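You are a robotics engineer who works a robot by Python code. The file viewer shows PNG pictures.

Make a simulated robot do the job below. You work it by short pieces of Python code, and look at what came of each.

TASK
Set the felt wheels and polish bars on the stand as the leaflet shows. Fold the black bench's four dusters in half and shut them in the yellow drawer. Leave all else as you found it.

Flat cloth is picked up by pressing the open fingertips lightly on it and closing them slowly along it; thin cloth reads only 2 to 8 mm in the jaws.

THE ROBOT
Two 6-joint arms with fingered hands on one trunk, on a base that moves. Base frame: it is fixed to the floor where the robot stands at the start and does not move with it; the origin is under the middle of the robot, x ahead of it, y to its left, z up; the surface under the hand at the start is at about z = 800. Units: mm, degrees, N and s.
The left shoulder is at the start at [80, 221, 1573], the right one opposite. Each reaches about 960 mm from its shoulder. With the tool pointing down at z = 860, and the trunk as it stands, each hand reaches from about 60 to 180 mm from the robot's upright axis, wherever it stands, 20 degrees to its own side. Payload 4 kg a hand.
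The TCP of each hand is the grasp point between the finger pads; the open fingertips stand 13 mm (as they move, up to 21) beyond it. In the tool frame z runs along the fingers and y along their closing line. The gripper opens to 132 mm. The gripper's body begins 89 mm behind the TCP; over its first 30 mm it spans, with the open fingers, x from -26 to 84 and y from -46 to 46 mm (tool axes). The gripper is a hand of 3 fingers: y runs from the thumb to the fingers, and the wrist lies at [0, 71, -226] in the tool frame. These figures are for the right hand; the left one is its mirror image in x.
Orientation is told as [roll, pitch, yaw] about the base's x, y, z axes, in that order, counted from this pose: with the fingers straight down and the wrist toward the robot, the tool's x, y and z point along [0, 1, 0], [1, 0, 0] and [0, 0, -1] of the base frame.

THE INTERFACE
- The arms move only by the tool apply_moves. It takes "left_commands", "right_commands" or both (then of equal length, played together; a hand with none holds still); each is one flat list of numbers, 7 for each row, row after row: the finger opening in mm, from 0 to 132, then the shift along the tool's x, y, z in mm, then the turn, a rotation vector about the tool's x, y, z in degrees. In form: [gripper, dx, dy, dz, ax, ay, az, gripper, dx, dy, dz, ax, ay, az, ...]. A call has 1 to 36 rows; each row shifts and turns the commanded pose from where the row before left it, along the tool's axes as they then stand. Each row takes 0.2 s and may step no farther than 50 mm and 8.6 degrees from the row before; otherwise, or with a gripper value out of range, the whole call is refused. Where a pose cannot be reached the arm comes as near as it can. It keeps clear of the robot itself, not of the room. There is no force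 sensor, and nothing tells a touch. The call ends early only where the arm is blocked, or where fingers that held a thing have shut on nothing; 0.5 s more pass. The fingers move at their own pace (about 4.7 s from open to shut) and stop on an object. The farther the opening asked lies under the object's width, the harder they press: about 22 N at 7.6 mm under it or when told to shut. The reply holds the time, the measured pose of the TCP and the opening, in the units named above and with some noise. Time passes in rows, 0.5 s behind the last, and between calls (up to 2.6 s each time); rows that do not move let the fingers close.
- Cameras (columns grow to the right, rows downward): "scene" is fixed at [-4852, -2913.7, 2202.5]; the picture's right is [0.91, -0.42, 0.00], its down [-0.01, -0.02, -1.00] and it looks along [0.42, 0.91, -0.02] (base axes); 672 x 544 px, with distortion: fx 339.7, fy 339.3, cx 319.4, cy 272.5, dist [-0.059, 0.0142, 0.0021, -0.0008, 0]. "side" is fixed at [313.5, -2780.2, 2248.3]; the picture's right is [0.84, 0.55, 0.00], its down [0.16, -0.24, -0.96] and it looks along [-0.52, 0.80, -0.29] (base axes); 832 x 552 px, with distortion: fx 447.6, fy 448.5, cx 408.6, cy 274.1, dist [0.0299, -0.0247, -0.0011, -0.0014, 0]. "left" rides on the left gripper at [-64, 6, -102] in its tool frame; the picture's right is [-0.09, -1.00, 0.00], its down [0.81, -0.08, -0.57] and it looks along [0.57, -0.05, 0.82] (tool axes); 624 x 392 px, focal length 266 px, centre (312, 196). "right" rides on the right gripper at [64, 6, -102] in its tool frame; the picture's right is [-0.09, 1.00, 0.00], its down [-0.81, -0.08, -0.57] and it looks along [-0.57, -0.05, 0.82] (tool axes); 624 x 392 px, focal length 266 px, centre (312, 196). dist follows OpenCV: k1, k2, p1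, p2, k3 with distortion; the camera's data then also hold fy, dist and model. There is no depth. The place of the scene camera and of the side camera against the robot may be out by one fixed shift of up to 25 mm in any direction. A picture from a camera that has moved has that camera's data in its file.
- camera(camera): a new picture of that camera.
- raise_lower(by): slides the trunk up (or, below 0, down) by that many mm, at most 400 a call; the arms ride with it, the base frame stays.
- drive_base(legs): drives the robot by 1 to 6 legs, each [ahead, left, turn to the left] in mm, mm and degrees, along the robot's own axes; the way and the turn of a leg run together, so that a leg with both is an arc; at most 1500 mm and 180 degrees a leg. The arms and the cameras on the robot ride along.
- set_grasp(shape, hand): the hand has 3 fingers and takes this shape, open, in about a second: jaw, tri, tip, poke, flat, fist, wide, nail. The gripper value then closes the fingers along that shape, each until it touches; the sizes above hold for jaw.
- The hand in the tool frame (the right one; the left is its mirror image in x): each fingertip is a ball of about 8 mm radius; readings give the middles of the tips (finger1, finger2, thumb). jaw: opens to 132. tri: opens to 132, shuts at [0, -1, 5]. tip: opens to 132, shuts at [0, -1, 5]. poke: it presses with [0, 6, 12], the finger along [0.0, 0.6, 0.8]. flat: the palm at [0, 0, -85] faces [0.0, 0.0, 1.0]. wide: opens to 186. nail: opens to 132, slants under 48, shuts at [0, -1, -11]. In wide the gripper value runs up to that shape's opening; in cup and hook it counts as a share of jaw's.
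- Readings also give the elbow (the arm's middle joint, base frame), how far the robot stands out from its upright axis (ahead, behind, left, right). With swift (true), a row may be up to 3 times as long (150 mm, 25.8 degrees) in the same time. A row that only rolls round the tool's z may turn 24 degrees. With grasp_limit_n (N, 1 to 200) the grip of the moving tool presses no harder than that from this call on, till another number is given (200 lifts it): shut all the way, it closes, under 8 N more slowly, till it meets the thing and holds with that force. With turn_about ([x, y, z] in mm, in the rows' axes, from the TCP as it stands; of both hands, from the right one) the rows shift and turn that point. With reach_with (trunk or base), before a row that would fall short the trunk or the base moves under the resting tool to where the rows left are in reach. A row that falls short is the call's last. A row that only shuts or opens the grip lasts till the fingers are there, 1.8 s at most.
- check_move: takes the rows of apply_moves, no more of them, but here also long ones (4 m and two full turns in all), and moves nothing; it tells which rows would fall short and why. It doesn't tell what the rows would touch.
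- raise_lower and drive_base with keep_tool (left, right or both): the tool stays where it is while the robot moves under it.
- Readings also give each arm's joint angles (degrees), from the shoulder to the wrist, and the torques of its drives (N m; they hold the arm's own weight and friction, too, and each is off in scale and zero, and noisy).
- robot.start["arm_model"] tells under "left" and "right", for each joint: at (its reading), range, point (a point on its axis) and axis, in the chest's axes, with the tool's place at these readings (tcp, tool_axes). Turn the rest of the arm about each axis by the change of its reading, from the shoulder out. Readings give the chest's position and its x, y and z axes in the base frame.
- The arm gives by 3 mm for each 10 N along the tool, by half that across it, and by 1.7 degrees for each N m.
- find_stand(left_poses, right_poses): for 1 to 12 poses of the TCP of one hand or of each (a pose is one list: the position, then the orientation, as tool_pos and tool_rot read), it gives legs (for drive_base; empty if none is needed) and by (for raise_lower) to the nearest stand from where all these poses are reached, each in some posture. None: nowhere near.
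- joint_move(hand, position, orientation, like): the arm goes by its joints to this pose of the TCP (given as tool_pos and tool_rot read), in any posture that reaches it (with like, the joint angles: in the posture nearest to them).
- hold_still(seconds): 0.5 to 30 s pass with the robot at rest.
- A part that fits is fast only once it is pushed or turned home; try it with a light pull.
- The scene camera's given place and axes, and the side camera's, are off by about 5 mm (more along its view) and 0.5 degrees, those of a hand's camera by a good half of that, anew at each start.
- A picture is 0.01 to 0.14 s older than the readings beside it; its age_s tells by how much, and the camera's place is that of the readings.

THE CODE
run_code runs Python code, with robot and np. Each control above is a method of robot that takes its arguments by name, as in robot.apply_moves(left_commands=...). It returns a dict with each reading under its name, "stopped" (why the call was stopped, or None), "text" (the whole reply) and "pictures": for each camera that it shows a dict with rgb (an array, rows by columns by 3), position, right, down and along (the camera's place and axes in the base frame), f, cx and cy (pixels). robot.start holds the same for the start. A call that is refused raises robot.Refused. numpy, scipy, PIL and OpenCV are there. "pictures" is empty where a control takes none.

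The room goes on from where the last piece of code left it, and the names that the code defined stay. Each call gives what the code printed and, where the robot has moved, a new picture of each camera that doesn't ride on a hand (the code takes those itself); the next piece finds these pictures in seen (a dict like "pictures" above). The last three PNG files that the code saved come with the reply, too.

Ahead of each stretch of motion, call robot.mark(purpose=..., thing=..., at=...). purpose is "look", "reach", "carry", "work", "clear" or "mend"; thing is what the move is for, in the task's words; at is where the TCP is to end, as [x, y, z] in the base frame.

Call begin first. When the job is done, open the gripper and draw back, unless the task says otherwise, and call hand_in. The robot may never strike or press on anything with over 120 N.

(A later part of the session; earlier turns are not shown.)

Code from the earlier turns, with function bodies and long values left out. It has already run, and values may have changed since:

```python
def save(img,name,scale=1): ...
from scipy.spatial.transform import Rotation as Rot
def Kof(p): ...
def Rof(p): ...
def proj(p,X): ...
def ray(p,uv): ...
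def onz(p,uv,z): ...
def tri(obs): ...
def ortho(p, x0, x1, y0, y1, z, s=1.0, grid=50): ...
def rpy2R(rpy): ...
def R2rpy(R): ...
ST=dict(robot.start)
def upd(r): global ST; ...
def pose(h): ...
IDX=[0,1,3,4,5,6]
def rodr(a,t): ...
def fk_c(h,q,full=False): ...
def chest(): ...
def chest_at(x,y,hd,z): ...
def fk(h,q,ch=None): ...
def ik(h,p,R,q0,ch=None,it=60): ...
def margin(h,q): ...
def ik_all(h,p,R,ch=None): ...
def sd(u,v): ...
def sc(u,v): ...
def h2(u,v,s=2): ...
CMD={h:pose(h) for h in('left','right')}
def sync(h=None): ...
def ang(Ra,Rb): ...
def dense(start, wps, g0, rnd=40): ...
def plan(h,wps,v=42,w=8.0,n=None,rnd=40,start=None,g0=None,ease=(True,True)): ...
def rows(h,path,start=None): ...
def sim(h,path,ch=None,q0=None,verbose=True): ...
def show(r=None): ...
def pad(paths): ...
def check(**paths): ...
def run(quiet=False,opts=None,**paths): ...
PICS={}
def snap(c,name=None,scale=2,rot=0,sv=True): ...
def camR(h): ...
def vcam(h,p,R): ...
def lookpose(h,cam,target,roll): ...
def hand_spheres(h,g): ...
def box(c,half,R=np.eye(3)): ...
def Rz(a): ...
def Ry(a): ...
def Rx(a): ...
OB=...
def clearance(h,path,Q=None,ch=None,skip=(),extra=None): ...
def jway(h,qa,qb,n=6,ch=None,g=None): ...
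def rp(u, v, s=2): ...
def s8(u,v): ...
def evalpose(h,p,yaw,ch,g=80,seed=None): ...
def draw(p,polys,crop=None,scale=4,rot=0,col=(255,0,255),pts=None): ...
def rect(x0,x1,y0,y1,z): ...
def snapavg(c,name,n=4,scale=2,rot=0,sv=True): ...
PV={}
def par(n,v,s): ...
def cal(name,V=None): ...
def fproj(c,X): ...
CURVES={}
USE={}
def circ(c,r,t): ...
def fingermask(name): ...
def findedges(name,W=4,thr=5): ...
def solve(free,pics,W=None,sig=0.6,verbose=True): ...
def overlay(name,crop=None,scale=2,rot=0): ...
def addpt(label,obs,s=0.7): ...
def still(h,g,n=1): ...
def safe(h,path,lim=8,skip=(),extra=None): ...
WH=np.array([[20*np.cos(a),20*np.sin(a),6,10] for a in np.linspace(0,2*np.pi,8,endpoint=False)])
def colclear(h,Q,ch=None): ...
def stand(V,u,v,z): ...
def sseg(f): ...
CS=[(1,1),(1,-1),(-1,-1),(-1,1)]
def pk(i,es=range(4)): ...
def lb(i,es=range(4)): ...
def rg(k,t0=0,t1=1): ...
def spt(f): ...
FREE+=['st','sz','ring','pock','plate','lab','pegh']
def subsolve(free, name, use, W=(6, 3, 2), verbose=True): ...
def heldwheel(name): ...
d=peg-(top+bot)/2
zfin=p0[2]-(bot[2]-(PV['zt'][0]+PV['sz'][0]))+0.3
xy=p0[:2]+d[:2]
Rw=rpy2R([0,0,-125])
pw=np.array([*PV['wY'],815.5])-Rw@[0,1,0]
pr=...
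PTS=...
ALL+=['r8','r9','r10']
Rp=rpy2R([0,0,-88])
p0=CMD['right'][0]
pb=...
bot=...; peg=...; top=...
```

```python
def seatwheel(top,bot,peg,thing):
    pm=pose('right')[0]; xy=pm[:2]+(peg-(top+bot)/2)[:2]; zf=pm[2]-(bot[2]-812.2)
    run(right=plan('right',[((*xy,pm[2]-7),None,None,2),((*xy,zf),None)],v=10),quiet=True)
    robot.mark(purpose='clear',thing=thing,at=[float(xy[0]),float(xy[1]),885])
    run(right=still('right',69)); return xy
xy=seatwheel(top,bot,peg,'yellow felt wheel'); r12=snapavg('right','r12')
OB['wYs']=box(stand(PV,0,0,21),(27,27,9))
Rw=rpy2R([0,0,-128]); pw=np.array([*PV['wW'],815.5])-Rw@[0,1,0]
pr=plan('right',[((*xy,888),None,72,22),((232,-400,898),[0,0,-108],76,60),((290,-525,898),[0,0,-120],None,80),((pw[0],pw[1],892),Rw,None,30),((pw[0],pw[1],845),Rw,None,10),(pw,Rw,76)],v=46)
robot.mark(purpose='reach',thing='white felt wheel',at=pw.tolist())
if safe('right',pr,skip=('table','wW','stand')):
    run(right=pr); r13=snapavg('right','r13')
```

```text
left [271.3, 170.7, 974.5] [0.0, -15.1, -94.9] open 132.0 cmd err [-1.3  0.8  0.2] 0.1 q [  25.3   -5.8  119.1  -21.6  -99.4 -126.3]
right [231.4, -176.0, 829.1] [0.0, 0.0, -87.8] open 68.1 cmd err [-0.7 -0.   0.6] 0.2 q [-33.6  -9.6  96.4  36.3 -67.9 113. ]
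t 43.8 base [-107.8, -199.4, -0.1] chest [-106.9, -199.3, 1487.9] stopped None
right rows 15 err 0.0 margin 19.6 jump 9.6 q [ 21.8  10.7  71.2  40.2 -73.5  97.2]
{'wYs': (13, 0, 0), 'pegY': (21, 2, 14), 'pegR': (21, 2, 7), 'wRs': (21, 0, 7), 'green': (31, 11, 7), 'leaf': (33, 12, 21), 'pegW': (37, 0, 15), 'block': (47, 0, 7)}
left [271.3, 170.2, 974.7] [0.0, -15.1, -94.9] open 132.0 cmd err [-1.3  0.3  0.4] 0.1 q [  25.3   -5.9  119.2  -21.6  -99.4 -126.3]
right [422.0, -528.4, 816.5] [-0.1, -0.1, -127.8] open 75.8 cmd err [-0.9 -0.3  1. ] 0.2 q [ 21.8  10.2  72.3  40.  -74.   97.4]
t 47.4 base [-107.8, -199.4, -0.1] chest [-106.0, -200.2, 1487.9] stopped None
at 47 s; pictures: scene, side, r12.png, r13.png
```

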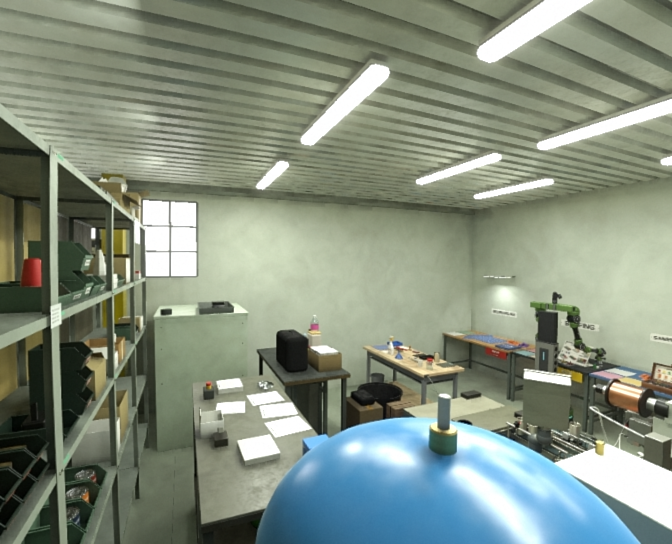

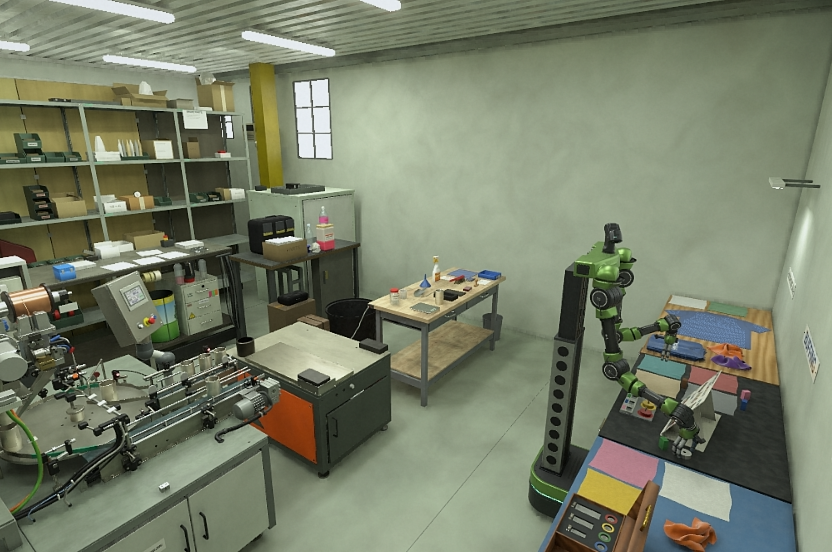

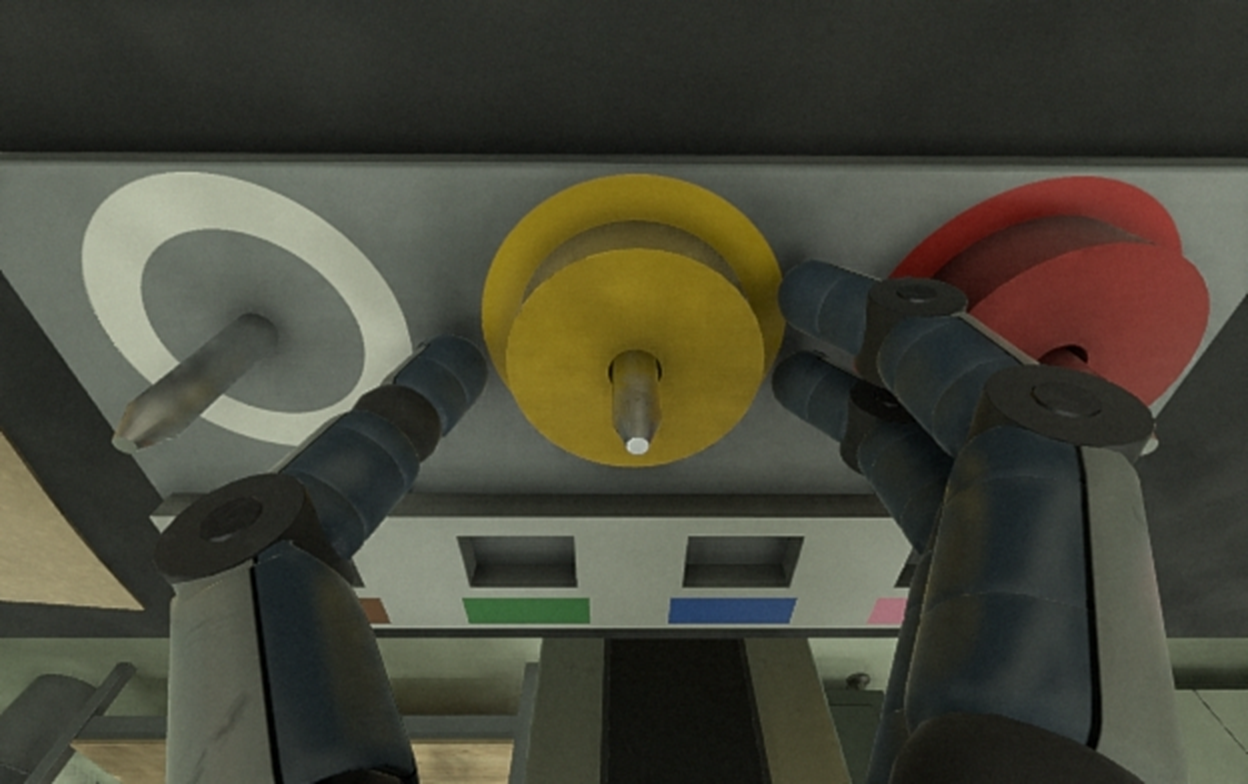

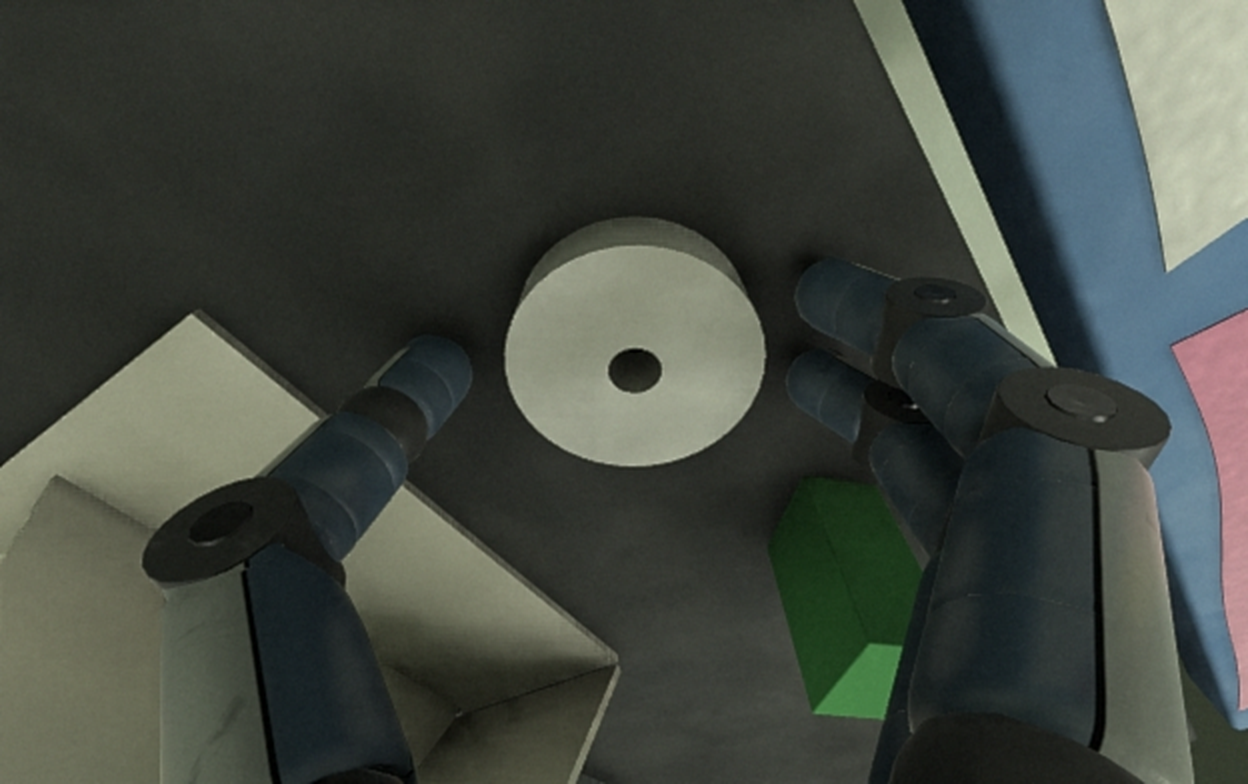

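```python
run(right=still('right',48),quiet=True); OB.pop('wW')
peg=stand(PV,0,PV['ring'][0],PV['pegh'][0]); Rp=rpy2R([0,0,-80]); p0=CMD['right'][0]
pb=plan('right',[((p0[0],p0[1],895),None,None,30),((290,-522,902),[0,0,-118],None,80),((230,-400,898),[0,0,-108],None,60),((peg[0]-2,peg[1]-40,894),Rp,None,20),((peg[0],peg[1]+0.5,882),Rp)],v=46)
robot.mark(purpose='carry',thing='white felt wheel',at=[float(peg[0]),float(peg[1]),828])
if safe('right',pb,extra=WH,skip=('table',)):
    run(right=pb); r14=snapavg('right','r14',sv=False)
    USE['r12']=rg('W')+[('roY',-.2,.2,20),('roR',-.1,.15,10)]+pk(1)+pk(2)+lb(1)+lb(2)
    USE['r13']=[('wtopW',0,1,40),('wholeW',0,1,12)]
    USE['r14']=[('roW',-.25,.25,20),('riW',-.15,.15,12),('roY',-.12,.3,20),('roR',-.02,.3,12),('plL',.05,.9,12)]+pk(1,[1,2])+lb(0)+lb(1); ALL+=['r12','r13','r14']
    USE['r11']=rg('W')+[('roY',-.25,.25,20),('riY',-.15,.15,12),('roR',-.12,.3,20)]+lb(1)+lb(2)
    solve(FREE,ALL,W=[3,2],verbose=False)
    top,bot,im=heldwheel('r14'); save(im,'a.png'); peg=stand(PV,0,PV['ring'][0],PV['pegh'][0]); print(top,bot,peg)
```

```text
right rows 16 err 0.0 margin 18.7 jump 9.6 q [-44.    0.7  94.7  33.8 -73.4 120.5]
{'pegW': (13, 15, 32), 'pegY': (23, 12, 35), 'pegR': (25, 10, 33), 'green': (30, 2, 32), 'leaf': (33, 1, 21), 'wYs': (46, 14, 7), 'wRs': (49, 11, 31), 'stand': (53, 15, 29), 'block': (56, 15, 33)}
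left [271.1, 170.9, 974.5] [0.0, -15.1, -94.9] open 132.0 cmd err [-1.5  1.   0.2] 0.1 q [  25.3   -5.9  119.2  -21.6  -99.4 -126.3]
right [236.7, -81.3, 882.9] [0.0, -0.2, -80.0] open 50.3 cmd err [-0.9  0.9  0.9] 0.2 q [-44.4   0.6  95.   33.4 -73.4 121. ]
t 53.4 base [-107.8, -199.4, -0.1] chest [-106.7, -199.1, 1487.9] stopped None
{'hw': [0.71, 0.16, -1.63, 0.56, -0.23]} sd [0.1 0.1 0.3 0.5 0.4] n 61 med 0.10
[237.5 -81.7 884.2] [237.4 -81.6 866.2] [237.6 -82.2 856.1]
at 53 s; pictures: scene, side, a.png
```

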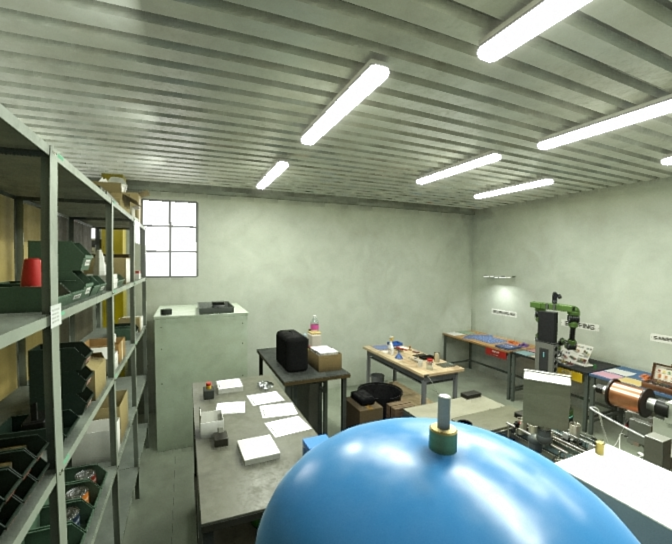

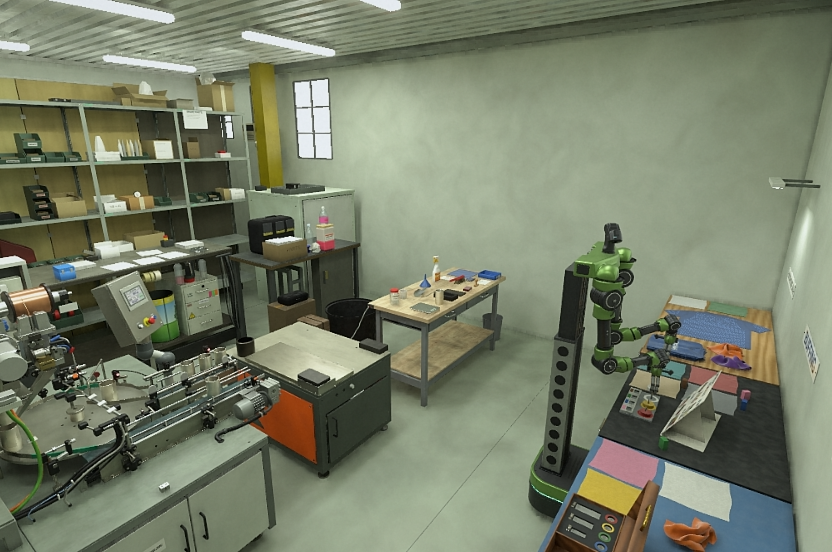

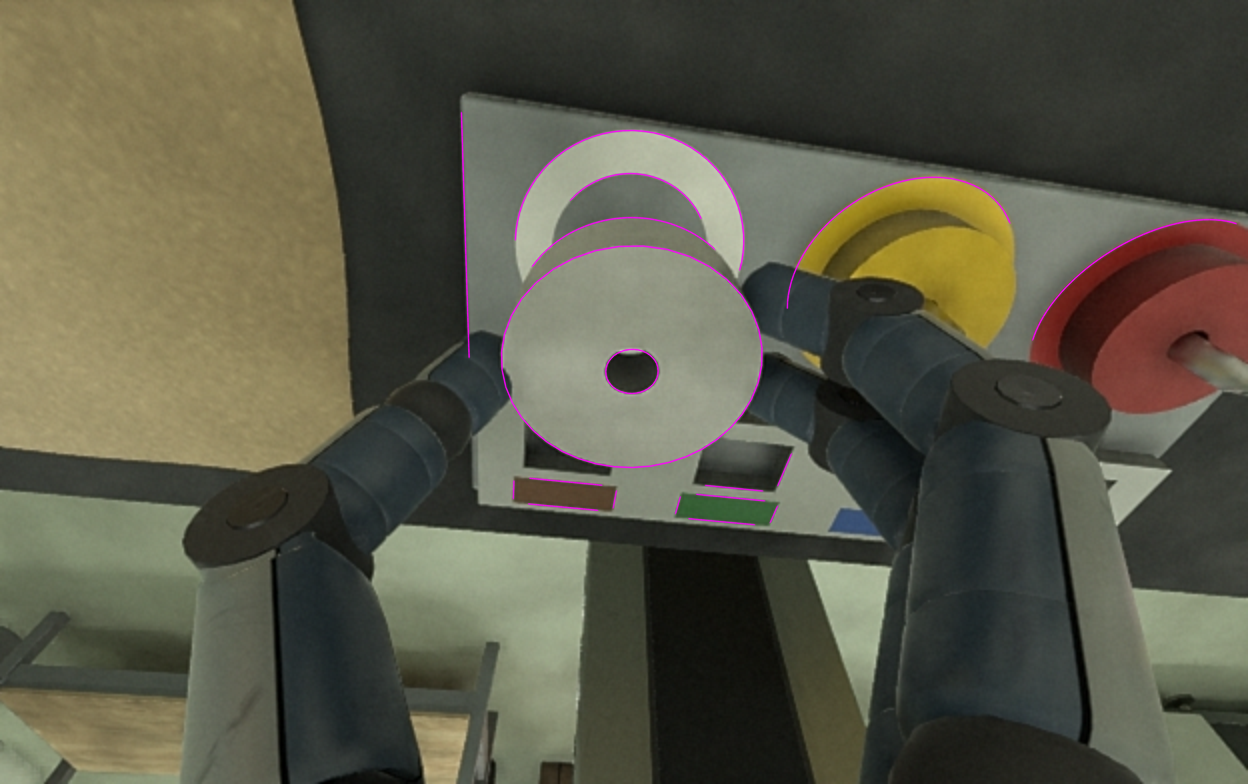

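```python
xy=seatwheel(top,bot,peg,'white felt wheel'); r15=snapavg('right','r15')
OB['wWs']=box(stand(PV,0,PV['ring'][0],21),(27,27,9))
par('bdim',[12,17,52],[1.5,1.5,4])
VERT=[(sx,sy,z) for z in(0,1) for sx,sy in CS]
BE=[(i,(i+1)%4) for i in range(4)]+[(4+i,4+(i+1)%4) for i in range(4)]+[(i,i+4) for i in range(4)]
def barverts(V,k):
    b=V['b'+k]; L_=np.array(VERT,float)*V['bdim']; return L_@Rz(b[2]).T+[b[0],b[1],V['zt'][0]]
def visedges(W,cam):
    cen=W.mean(0); faces=[(0,1,2,3),(4,5,6,7)]+[(i,(i+1)%4,4+(i+1)%4,4+i) for i in range(4)]; vis=set()
    for f in faces:
        fc=W[list(f)].mean(0); n=fc-cen; n/=np.linalg.norm(n); v=cam-fc
        if n@v/np.linalg.norm(v)>0.06: vis|={j for j,e in enumerate(BE) if e[0] in f and e[1] in f}
    return sorted(vis)
for k,b in dict(G=(334.5,-528.5,37),Br=(389,186,-6.6),P=(690,222,-70),Bl=(674,94,-5)).items():
    par('b'+k,b,[15,15,15])
    for j,(a_,b_) in enumerate(BE):
        CURVES['b%s_%d'%(k,j)]=lambda V,t,k=k,a_=a_,b_=b_: (lambda W:W[a_]+np.outer(t,W[b_]-W[a_]))(barverts(V,k))
def baruse(k,name): return [('b%s_%d'%(k,j),0.15,0.85,7) for j in visedges(barverts(PV,k),cal(name)['position'])]
c=cal('l1')
for n,uvs in dict(P=[(487,100),(520,99),(539,123),(503,128)],Bl=[(662,152),(704,165),(699,183),(656,171)],Br=[(478,488),(554,506),(544,558),(460,542)]).items():
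    X=np.array([onz(c,rp(*uv),852) for uv in uvs]); print(n,X.mean(0),X[:,:2].tolist())
USE['r2']+=baruse('G','r2'); USE['r13']+=baruse('G','r13')
FREE+=['bdim','bG']; solve(FREE,ALL,W=[4,2],verbose=False); print(PV['bdim'],PV['bG'])
save(overlay('r2',(150,40,330,220),5,2),'a.png')
```

```text
left [271.3, 171.0, 974.4] [0.0, -15.1, -94.9] open 132.0 cmd err [-1.3  1.1  0.1] 0.1 q [  25.3   -5.9  119.1  -21.6  -99.4 -126.3]
right [236.0, -82.1, 829.0] [0.1, -0.1, -80.0] open 68.0 cmd err [-0.9 -0.2  0.1] 0.1 q [-44.4   1.2  85.4  35.4 -65.8 115.4]
t 57.2 base [-107.8, -199.4, -0.1] chest [-106.6, -198.9, 1487.9] stopped None
P [699.5 222.9 852. ] [[707.0584942769315, 242.3955721797707], [720.0544721486731, 219.87681797655966], [694.3386409114048, 202.89145567468964], [676.5665712903044, 226.6078913352513]]
Bl [682.6  93.4 852. ] [[697.4945909948356, 107.7252602946734], [694.3124762747796, 73.18136644982145], [668.4961421161886, 79.28217846598092], [670.2737548415454, 113.279381937394]]
Br [391.1 184.7 852. ] [[404.9251513739001, 199.89763842182373], [400.5520166329309, 166.7037540082433], [377.66714665833564, 168.89603815997174], [381.08422746792866, 203.11835161796898]]
[12.  17.  52.8] [ 334.3 -528.6   36.4]
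at 57 s; pictures: scene, side, r15.png, a.png
```

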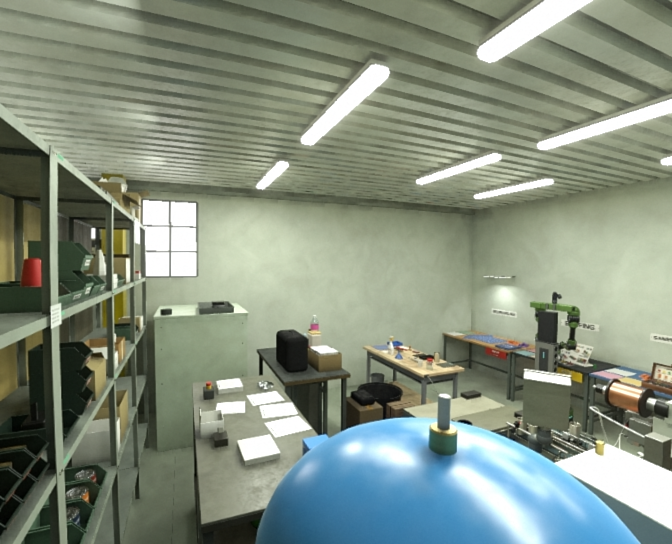

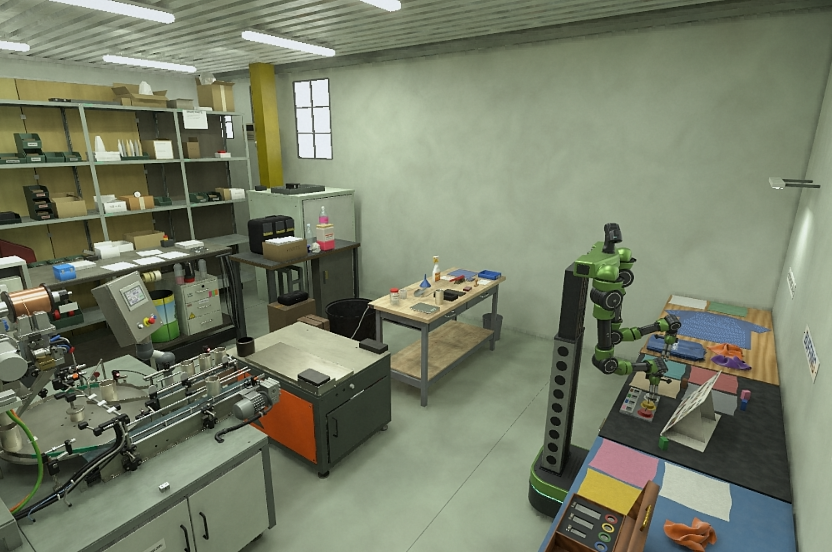

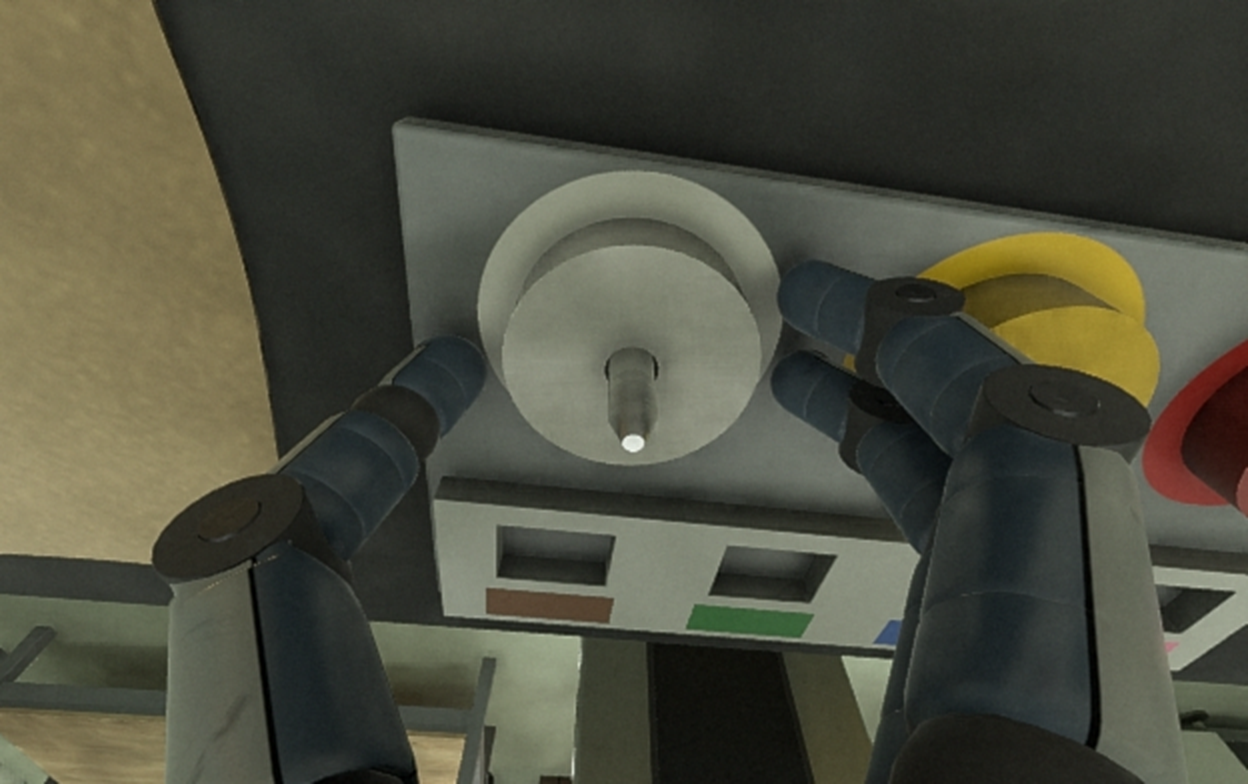

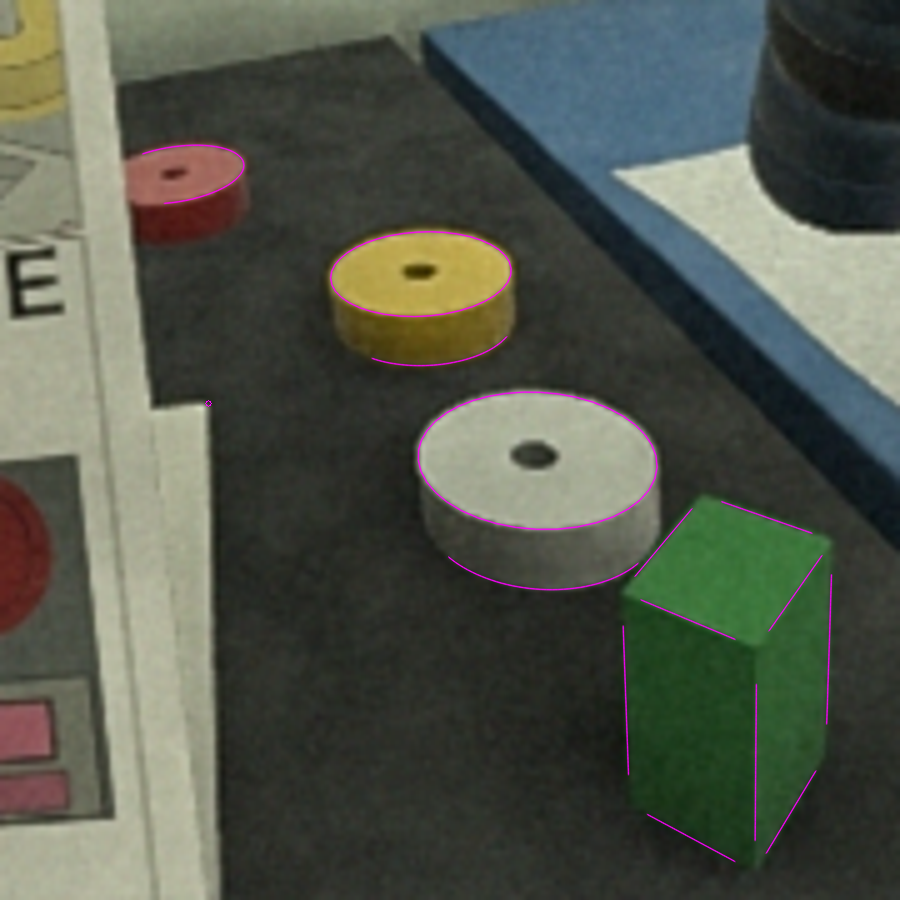

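```python
def pocket(i): return stand(PV,PV['pock'][0],(1.5-i)*PV['pock'][1],PV['sz'][1])
print([pocket(i) for i in range(4)])
c,Cc=chest(); ch=(c+[0,0,95],Cc)
g=PV['bG']; Rg=rpy2R([0,0,g[2]-180]); pg=np.array([g[0],g[1],846.]); Rk=rpy2R([0,0,PV['st'][2]]); k=pocket(1)
st=(CMD['right'][0]+[0,0,95],CMD['right'][1])
pa=plan('right',[((235,-400,912),[0,0,-115],55,70),((g[0],g[1],900),Rg,44,30),(pg,Rg,44)],v=46,start=st)
Qa=sim('right',pa,ch); print(colclear('right',Qa).min(),clearance('right',pa,Qa,ch,skip=('table',)))
BAR=np.array([[x,0,z,14] for x in(-6,6) for z in(8,20,33)],float)
pb=plan('right',[((g[0],g[1],878),None,None,20),((190,-440,884),[0,0,-100],None,70),((150,-290,884),[0,0,-55],None,50),((k[0],k[1],874),Rk)],v=46,start=(pg,Rg),g0=16)
Qb=sim('right',pb,ch,Qa[-1]); print(colclear('right',Qb).min(),clearance('right',pb,Qb,ch,skip=('table','green'),extra=BAR)); print(np.array(Qb)[:,IDX])
```

```text
[array([159.1, -65. , 822.3]), array([ 155. , -136.5,  822.3]), array([ 150.8, -208. ,  822.3]), array([ 146.7, -279.6,  822.3])]
right rows 13 err 0.0 margin 40.9 jump 9.7 q [ 26.2  -2.   75.1  41.5 -59.7 100. ]
103.95483962094542 {'green': (4, 12, 7), 'leaf': (36, 9, 14), 'pegR': (48, 5, 14), 'pegY': (50, 3, 14), 'pegW': (54, 1, 14)}
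right rows 20 err 0.0 margin 11.6 jump 7.5 q [ -47.7    2.1   75.7   30.9 -103.4   51.2]
86.45157583580531 {'block': (4, 19, 31), 'stand': (14, 19, 31), 'wRs': (30, 11, 34), 'wYs': (37, 17, 34), 'wWs': (46, 19, 34), 'pegR': (47, 13, 0), 'pegY': (49, 16, 0), 'leaf': (51, 1, 17)}
[[  26.2   -3.4   80.4   40.1  -62.8  102.8]
 [  26.4   -7.    86.1   40.5  -69.1   98.1]
 [  26.4  -10.1   89.2   40.9  -74.    92.1]
 [  26.1  -13.1   92.1   40.9  -78.6   86.4]
 [  25.4  -16.    94.6   40.4  -82.7   81. ]
 [  23.4  -18.5   96.7   39.8  -85.9   76.5]
 [  20.   -20.5   98.2   39.1  -88.2   73. ]
 [  15.1  -21.9   99.3   38.5  -89.5   70.7]
 [   8.8  -22.7   99.8   38.2  -90.2   69.5]
 [   1.6  -22.8   99.9   38.1  -90.4   69.2]
 [  -5.9  -22.3   99.6   38.1  -90.6   69.2]
 [ -13.1  -21.1   98.7   38.   -91.1   69.1]
 [ -19.7  -19.3   97.3   37.8  -92.    68.6]
 [ -25.5  -16.8   95.3   37.4  -93.4   67.4]
 [ -30.6  -13.9   92.7   36.7  -95.1   65.6]
 [ -35.1  -10.6   89.6   35.9  -97.1   63.3]
 [ -39.2   -7.2   86.1   34.8  -99.    60.4]
 [ -42.9   -3.6   82.2   33.4 -101.    57. ]
 [ -46.3    0.3   77.8   31.8 -102.7   53.1]
 [ -47.7    2.1   75.7   30.9 -103.4   51.2]]
at 57 s; pictures: none, as the robot has not moved
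```

```python
OB['green']=box((g[0],g[1],826.4),(12,17,26.4),Rz(g[2]))
upd(robot.raise_lower(by=95)); sync(); show()
r16=snapavg('right','r16')
robot.mark(purpose='reach',thing='green polish bar',at=pg.tolist())
pa=plan('right',[((235,-400,912),[0,0,-115],55,70),((g[0],g[1],900),Rg,44,25),((g[0],g[1],868),Rg,44,5),(pg,Rg,44)],v=44)
if safe('right',pa,lim=5,skip=('table',)):
    run(right=pa); r17=snapavg('right','r17')
```

```text
left [271.7, 171.2, 1068.8] [0.0, -15.1, -94.9] open 132.0 cmd err [0. 0. 0.] 0.0 q [  25.3   -5.8  119.   -21.6  -99.3 -126.3]
right [236.4, -82.0, 924.0] [0.1, -0.1, -80.1] open 68.2 cmd err [0. 0. 0.] 0.0 q [-44.3   1.2  85.4  35.4 -65.8 115.4]
t 59.1 base [-107.8, -199.4, -0.1] chest [-106.4, -198.8, 1582.9] stopped None
right rows 13 err 0.0 margin 40.9 jump 9.8 q [ 26.2  -2.   75.1  41.5 -59.7 100. ]
{'green': (10, 12, 14), 'leaf': (36, 9, 14), 'pegR': (48, 5, 14), 'pegY': (50, 3, 14), 'pegW': (55, 1, 14)}
left [271.3, 170.5, 1069.6] [0.0, -15.1, -94.9] open 132.0 cmd err [-0.4 -0.7  0.8] 0.0 q [  25.3   -5.9  119.2  -21.6  -99.4 -126.3]
right [333.9, -529.3, 846.5] [-0.1, 0.1, -143.6] open 43.9 cmd err [-0.4 -0.7  0.5] 0.1 q [ 26.3  -2.3  75.7  41.6 -59.9 100. ]
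t 62.3 base [-107.8, -199.4, -0.1] chest [-106.6, -200.0, 1582.9] stopped None
at 62 s; pictures: scene, side, r16.png, r17.png
```

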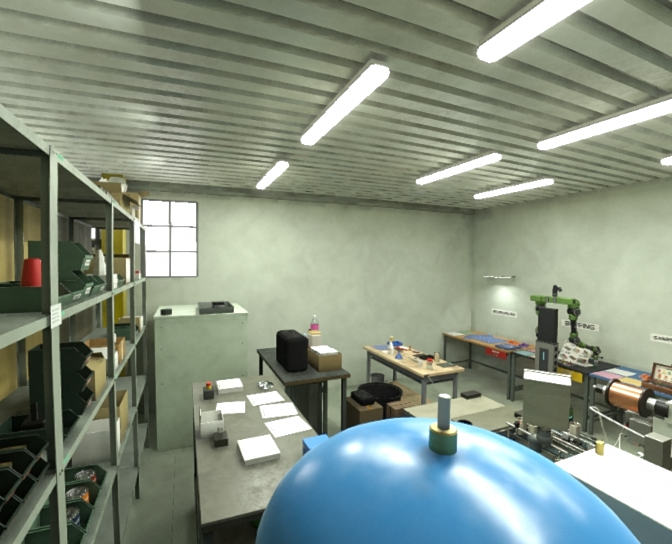

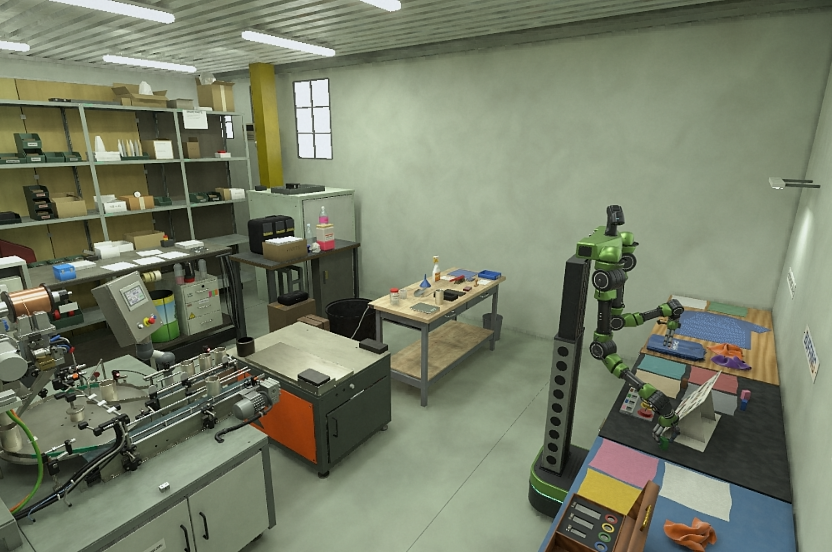

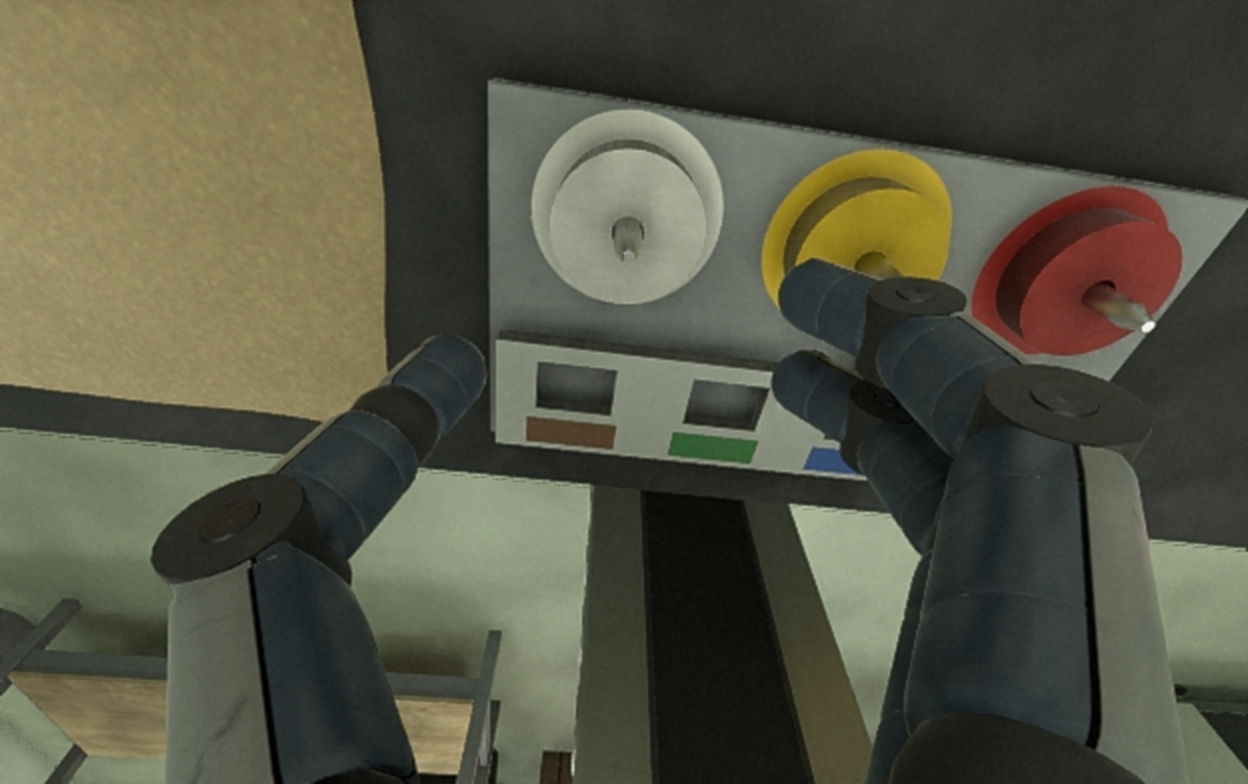

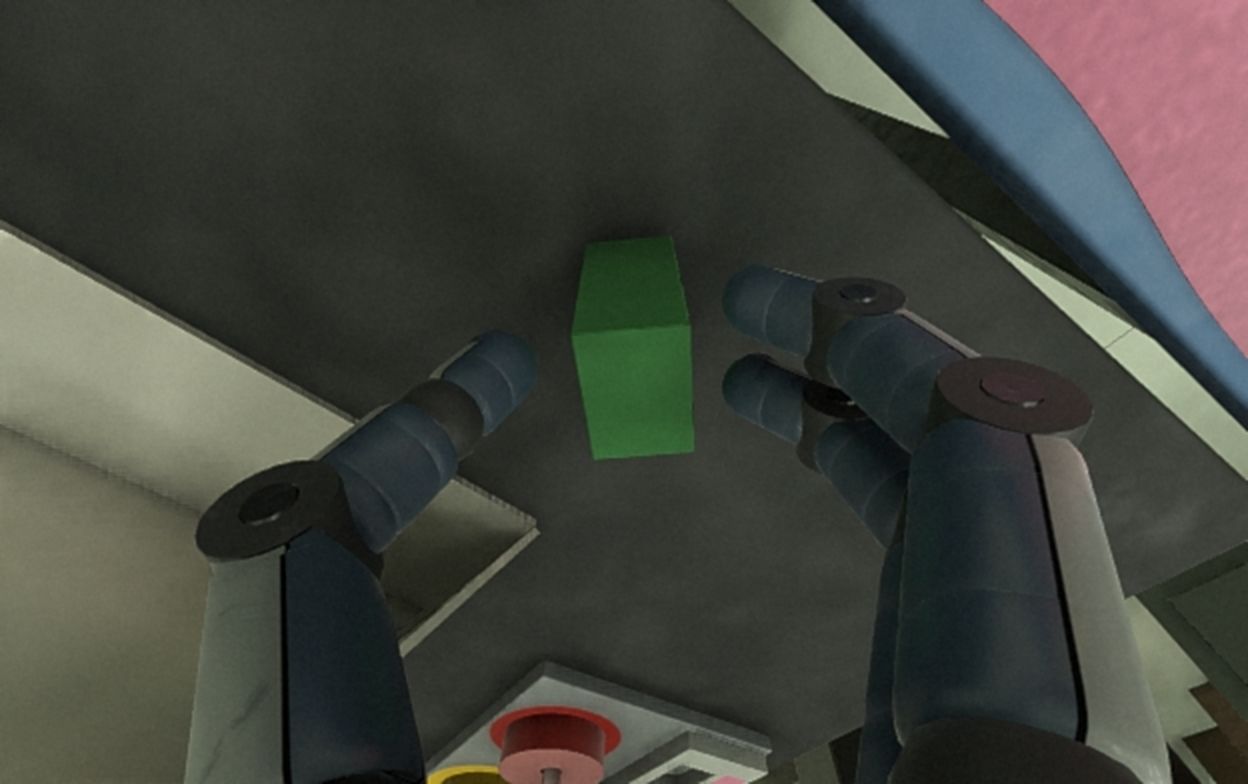

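```python
USE['r17']=baruse('G','r17'); ALL+=['r15','r16','r17']
USE['r15']=[('roW',-.2,.2,20),('roY',-.08,.2,10),('plL',.05,.5,8)]+pk(0)+pk(1)+lb(0)+lb(1)
USE['r16']=[('roW',-.25,.25,20),('roY',-.1,.3,20),('roR',-.05,.35,20),('plL',.05,.9,8)]+pk(0)+pk(1)+lb(0)+lb(1)
solve(FREE,ALL,W=[3,2],verbose=False); print({k:np.round(PV[k],2).tolist() for k in ['ct_right','cr_right','zt','st','sz','pock','bdim','bG']})
run(right=still('right',16),opts=dict(grasp_limit_n=14)); print(ST['right_fingertips']); r18=snapavg('right','r18',sv=False)
def heldbar(name,init=None,W=(6,3,2)):
    c=cal(name); h=PICS[name]['hand']; tp,R=PICS[name]['tool']; tp=tp+PV['pt_'+name]
    par('hb',[0,0,-7,0,0,0] if init is None else init,[4,3,3,4,4,4])
    def verts(V):
        B=Rot.from_rotvec(V['hb'][3:],degrees=True).as_matrix(); d=V['bdim']
        L_=np.array([(sy*d[1],sx*d[0],(1-z)*d[2]) for sx,sy,z in VERT])
        return tp+(V['hb'][:3]+L_@B.T)@R.T
    for j,(a_,b_) in enumerate(BE):
        CURVES['hb_%d'%j]=lambda V,t,a_=a_,b_=b_: (lambda W_:W_[a_]+np.outer(t,W_[b_]-W_[a_]))(verts(V))
    m0=PICS[name].get('_m'); PICS[name]['_m']=np.zeros(PICS[name]['rgb'].shape[:2],np.uint8)
    im=subsolve(['hb'],name,[('hb_%d'%j,0.08,0.92,14) for j in visedges(verts(PV),c['position'])],W)
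    PICS[name].pop('_m')
    Wv=verts(PV); return Wv,im
Wv,im=heldbar('r18'); save(im,'a.png'); HB=PV['hb'].copy()
k=pocket(1); OB.pop('green')
pb=plan('right',[((g[0],g[1],878),None,None,20),((190,-440,886),[0,0,-100],None,70),((150,-290,886),[0,0,-55],None,50),((k[0],k[1],877),Rk)],v=46,w=8.4)
robot.mark(purpose='carry',thing='green polish bar',at=[float(k[0]),float(k[1]),858])
if np.abs(HB[3:]).max()<4 and safe('right',pb,lim=5,extra=BAR,skip=('table',)):
    run(right=pb); r19=snapavg('right','r19')
```

```text
{'ct_right': [0.99, -1.47, 0.4], 'cr_right': [0.08, -0.18, -0.01], 'zt': [800.36], 'st': [232.16, -176.65, -3.34], 'sz': [12.53, 22.02], 'pock': [-79.56, 71.79, 13.15, 18.14], 'bdim': [12.0, 17.11, 52.86], 'bG': [333.9, -528.68, 36.69]}
left [271.7, 170.4, 1069.6] [0.0, -15.1, -94.9] open 132.0 cmd err [ 0.  -0.8  0.8] 0.0 q [  25.3   -5.8  119.1  -21.6  -99.4 -126.3]
right [334.1, -528.9, 845.6] [0.0, 0.1, -143.6] open 22.9 cmd err [-0.2 -0.3 -0.4] 0.1 q [ 26.2  -2.3  75.6  41.6 -59.7  99.9]
t 63.5 base [-107.8, -199.4, -0.1] chest [-106.3, -200.2, 1582.9] stopped None
[[11.7, 17.8, 5.1], [-12.6, 17.9, 4.5], [-0.2, -18.0, 3.1]]
{'hb': [-2.96, -0.28, -9.37, -0.31, 0.3, -0.71]} sd [0.2 0.1 0.3 0.3 0.2 0.4] n 97 med 0.17
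right rows 19 err 0.0 margin 11.2 jump 7.8 q [ -47.9    2.    76.3   31.  -103.8   51.7]
{'block': (7, 18, 31), 'stand': (17, 18, 31), 'wRs': (32, 10, 34), 'wYs': (38, 16, 34), 'pegR': (47, 12, 0), 'wWs': (47, 18, 34), 'pegY': (50, 16, 0), 'leaf': (52, 1, 17)}
left [271.5, 171.6, 1069.3] [0.0, -15.1, -94.9] open 132.0 cmd err [-0.2  0.4  0.5] 0.0 q [  25.3   -5.8  119.1  -21.6  -99.4 -126.3]
right [153.9, -136.0, 877.5] [-0.2, 0.1, -3.5] open 22.8 cmd err [-0.9  0.2  0.5] 0.3 q [ -48.1    1.8   76.6   31.1 -103.9   52.3]
t 67.7 base [-107.8, -199.4, -0.1] chest [-106.6, -198.5, 1582.9] stopped None
at 68 s; pictures: scene, side, a.png, r19.png
```

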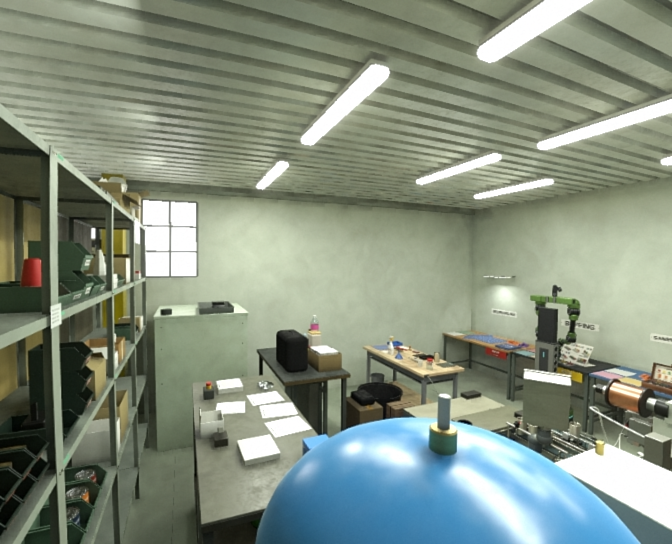

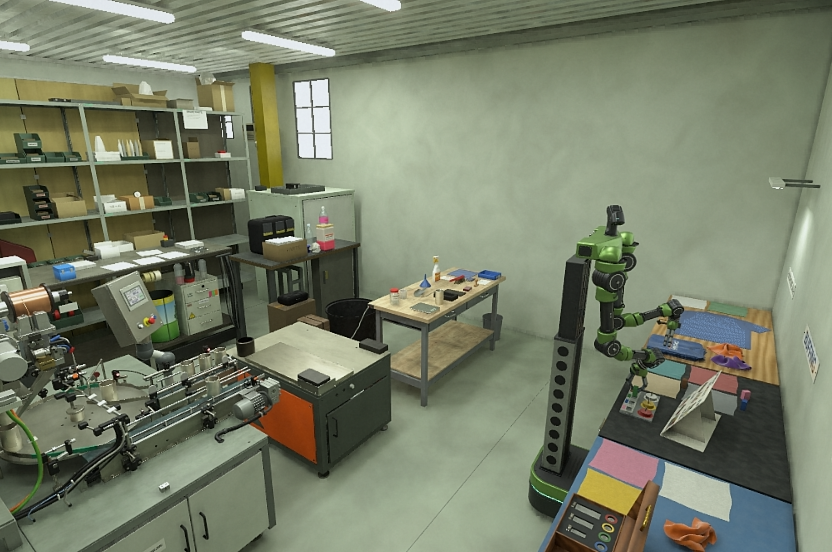

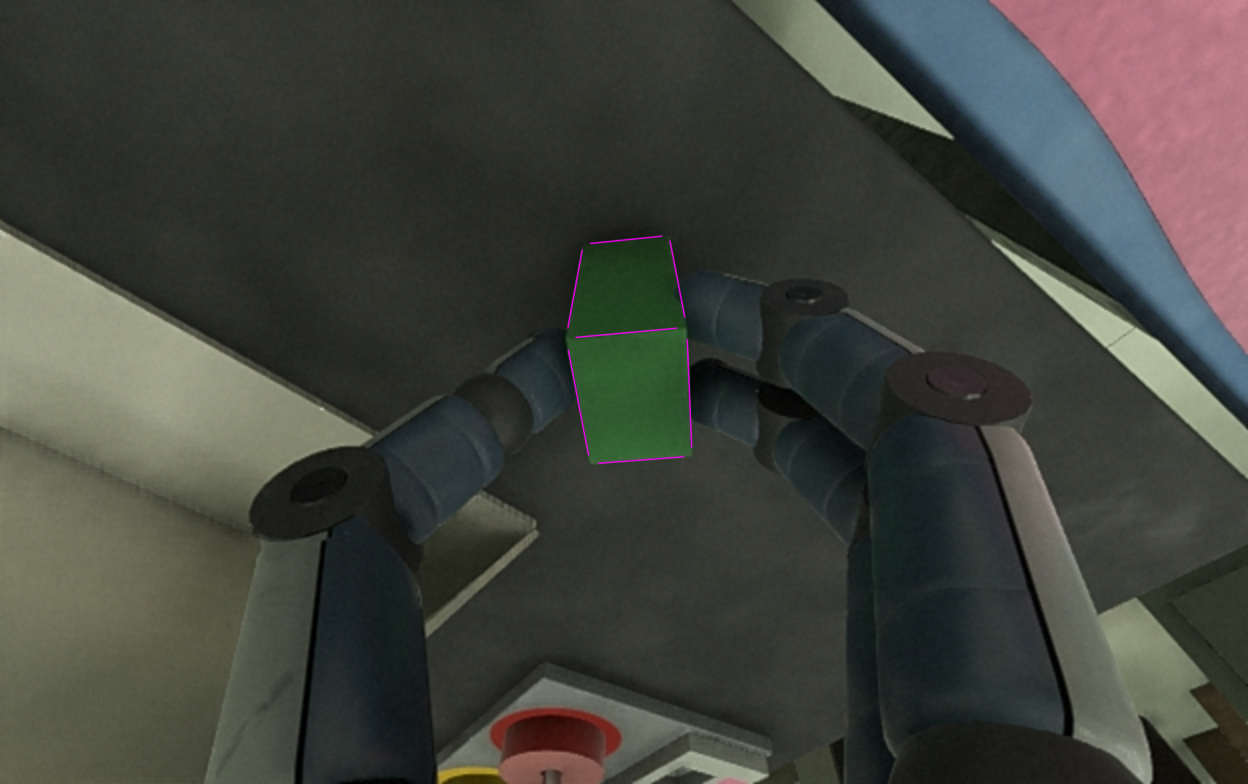

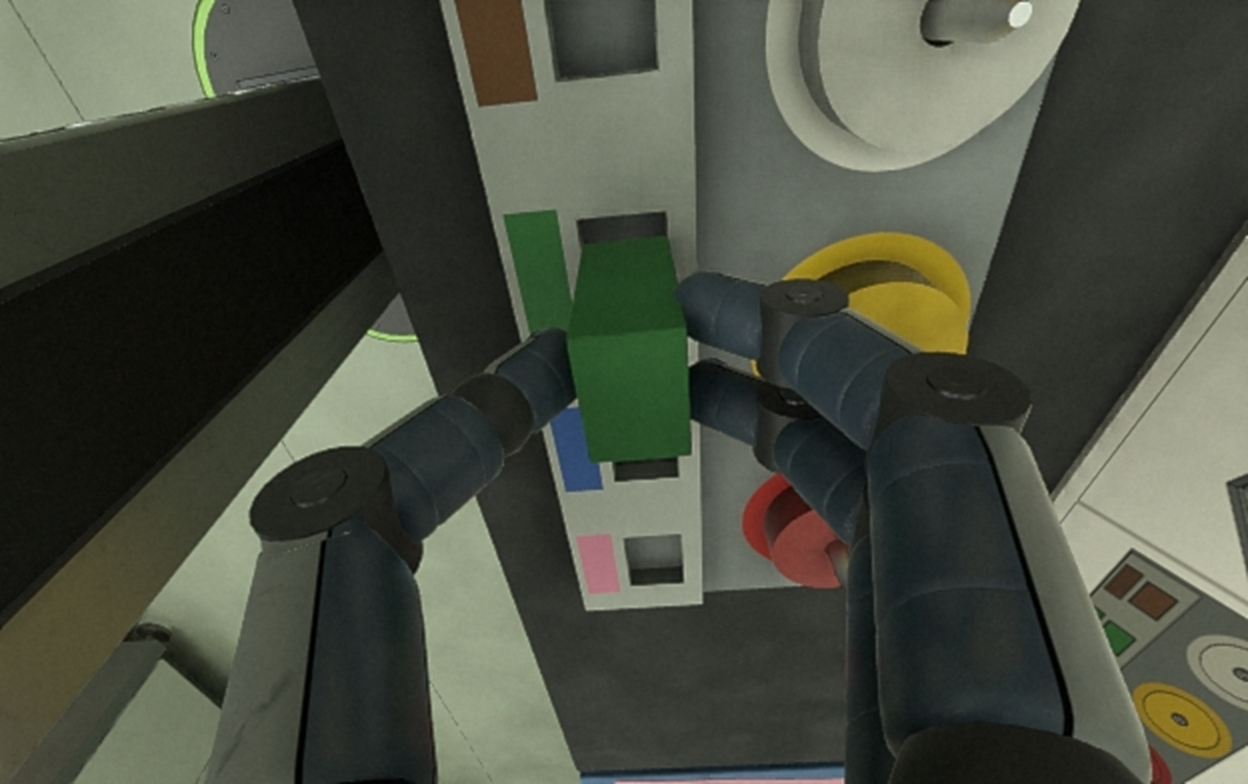

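```python
for n in ALL: print(n,PV['pt_'+n],np.round(PV['pr_'+n],2).tolist(),np.round(PICS[n]['tool'][1].T@(PICS[n]['position']-PICS[n]['tool'][0]),1))
Wv,im=heldbar('r17'); print(Wv[:4].mean(0),Wv[4:].mean(0))
save(overlay('r17',(240,90,400,260),5),'a.png')
USE['r19']=pk(0)+pk(3)+[('pk10',0.8,1.0,3),('pk13',0.1,0.9,8)]+lb(0)+lb(3)+lb(1,[2,3])+[('blk',.02,.35,12),('blk',.8,.98,8),('blknear',.02,.4,12),('blknear',.7,.98,8),('roW',0.5,0.8,14),('roY',0.15,0.35,12)]
ALL.append('r19'); solve(FREE,ALL,W=[3,2],verbose=False); print(PV['pt_r19'],PV['pr_r19'])
Wv,im=heldbar('r19'); save(im,'b.png'); print(Wv[:4].mean(0),Wv[4:].mean(0),pocket(1))
```

```text
r0 [-0.2  0.2 -0.1] [0.06, -0.05, -0.02] [  64.5    6.8 -102.4]
r1 [ 0.1  0.1 -0.1] [-0.01, -0.02, -0.05] [  63.     6.7 -101.8]
r2 [-0.2  0.   0. ] [-0.01, -0.03, -0.04] [  63.     6.6 -101.8]
r3 [-0.1  0.  -0. ] [0.01, -0.02, -0.01] [  64.2    5.2 -102.5]
r4 [-0.1 -0.   0. ] [0.01, -0.01, -0.0] [  64.2    5.2 -102.4]
r5 [ 0.  -0.2  0.1] [-0.0, -0.01, -0.0] [  64.3    5.1 -102.5]
r7 [-0.3  0.2 -0. ] [-0.01, 0.06, 0.04] [  64.8    5.3 -102.4]
l0 [ 0.2  0.1 -0.1] [0.02, 0.01, 0.0] [ -65.4    5.8 -101. ]
l1 [ 0.1  0.1 -0. ] [0.02, -0.02, -0.01] [ -64.2    7.  -100.7]
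r8 [0.  0.2 0.1] [-0.01, 0.04, 0.03] [  64.5    5.3 -102.4]
r9 [-0.1  0.1  0.1] [-0.0, 0.04, 0.01] [  64.6    5.1 -102.5]
r10 [-0.  -0.   0.1] [-0.0, -0.0, 0.01] [  64.2    5.2 -102.4]
r11 [ 0. -0.  0.] [0.02, 0.02, -0.03] [  64.8    5.5 -102.4]
r12 [-0.1 -0.   0.1] [-0.03, -0.02, 0.03] [  64.8    5.2 -102.3]
r13 [-0.1 -0.1  0.2] [0.02, -0.01, -0.01] [  64.2    4.9 -102.2]
r14 [ 0.  -0.3 -0.3] [0.02, -0.02, 0.01] [  64.8    5.5 -102.5]
r15 [-0.  -0.2  0. ] [-0.03, -0.03, 0.01] [  64.9    5.5 -102.4]
r16 [ 0.  -0.2 -0.4] [-0.01, -0.01, 0.03] [  64.8    5.5 -102.3]
r17 [ 0.7  0.2 -0.1] [-0.02, 0.05, -0.02] [  64.     5.1 -102.4]
{'hb': [-3.01, 0.41, -7.5, -0.32, 0.06, -0.31]} sd [0.2 0.1 0.3 0.3 0.2 0.4] n 98 med 0.15
[ 332.3 -527.   801. ] [ 332.5 -526.9  853.9]
[ 0.2 -0.1 -0.2] [-0.  -0.  -0.1]
{'hb': [-1.78, 1.46, -9.93, -0.33, 0.07, -0.86]} sd [0.2 0.1 0.3 0.3 0.2 0.4] n 96 med 0.17
[ 155.7 -138.1  834. ] [ 155.5 -137.9  887.3] [ 154.7 -136.2  822.2]
at 68 s; pictures: a.png, b.png
```

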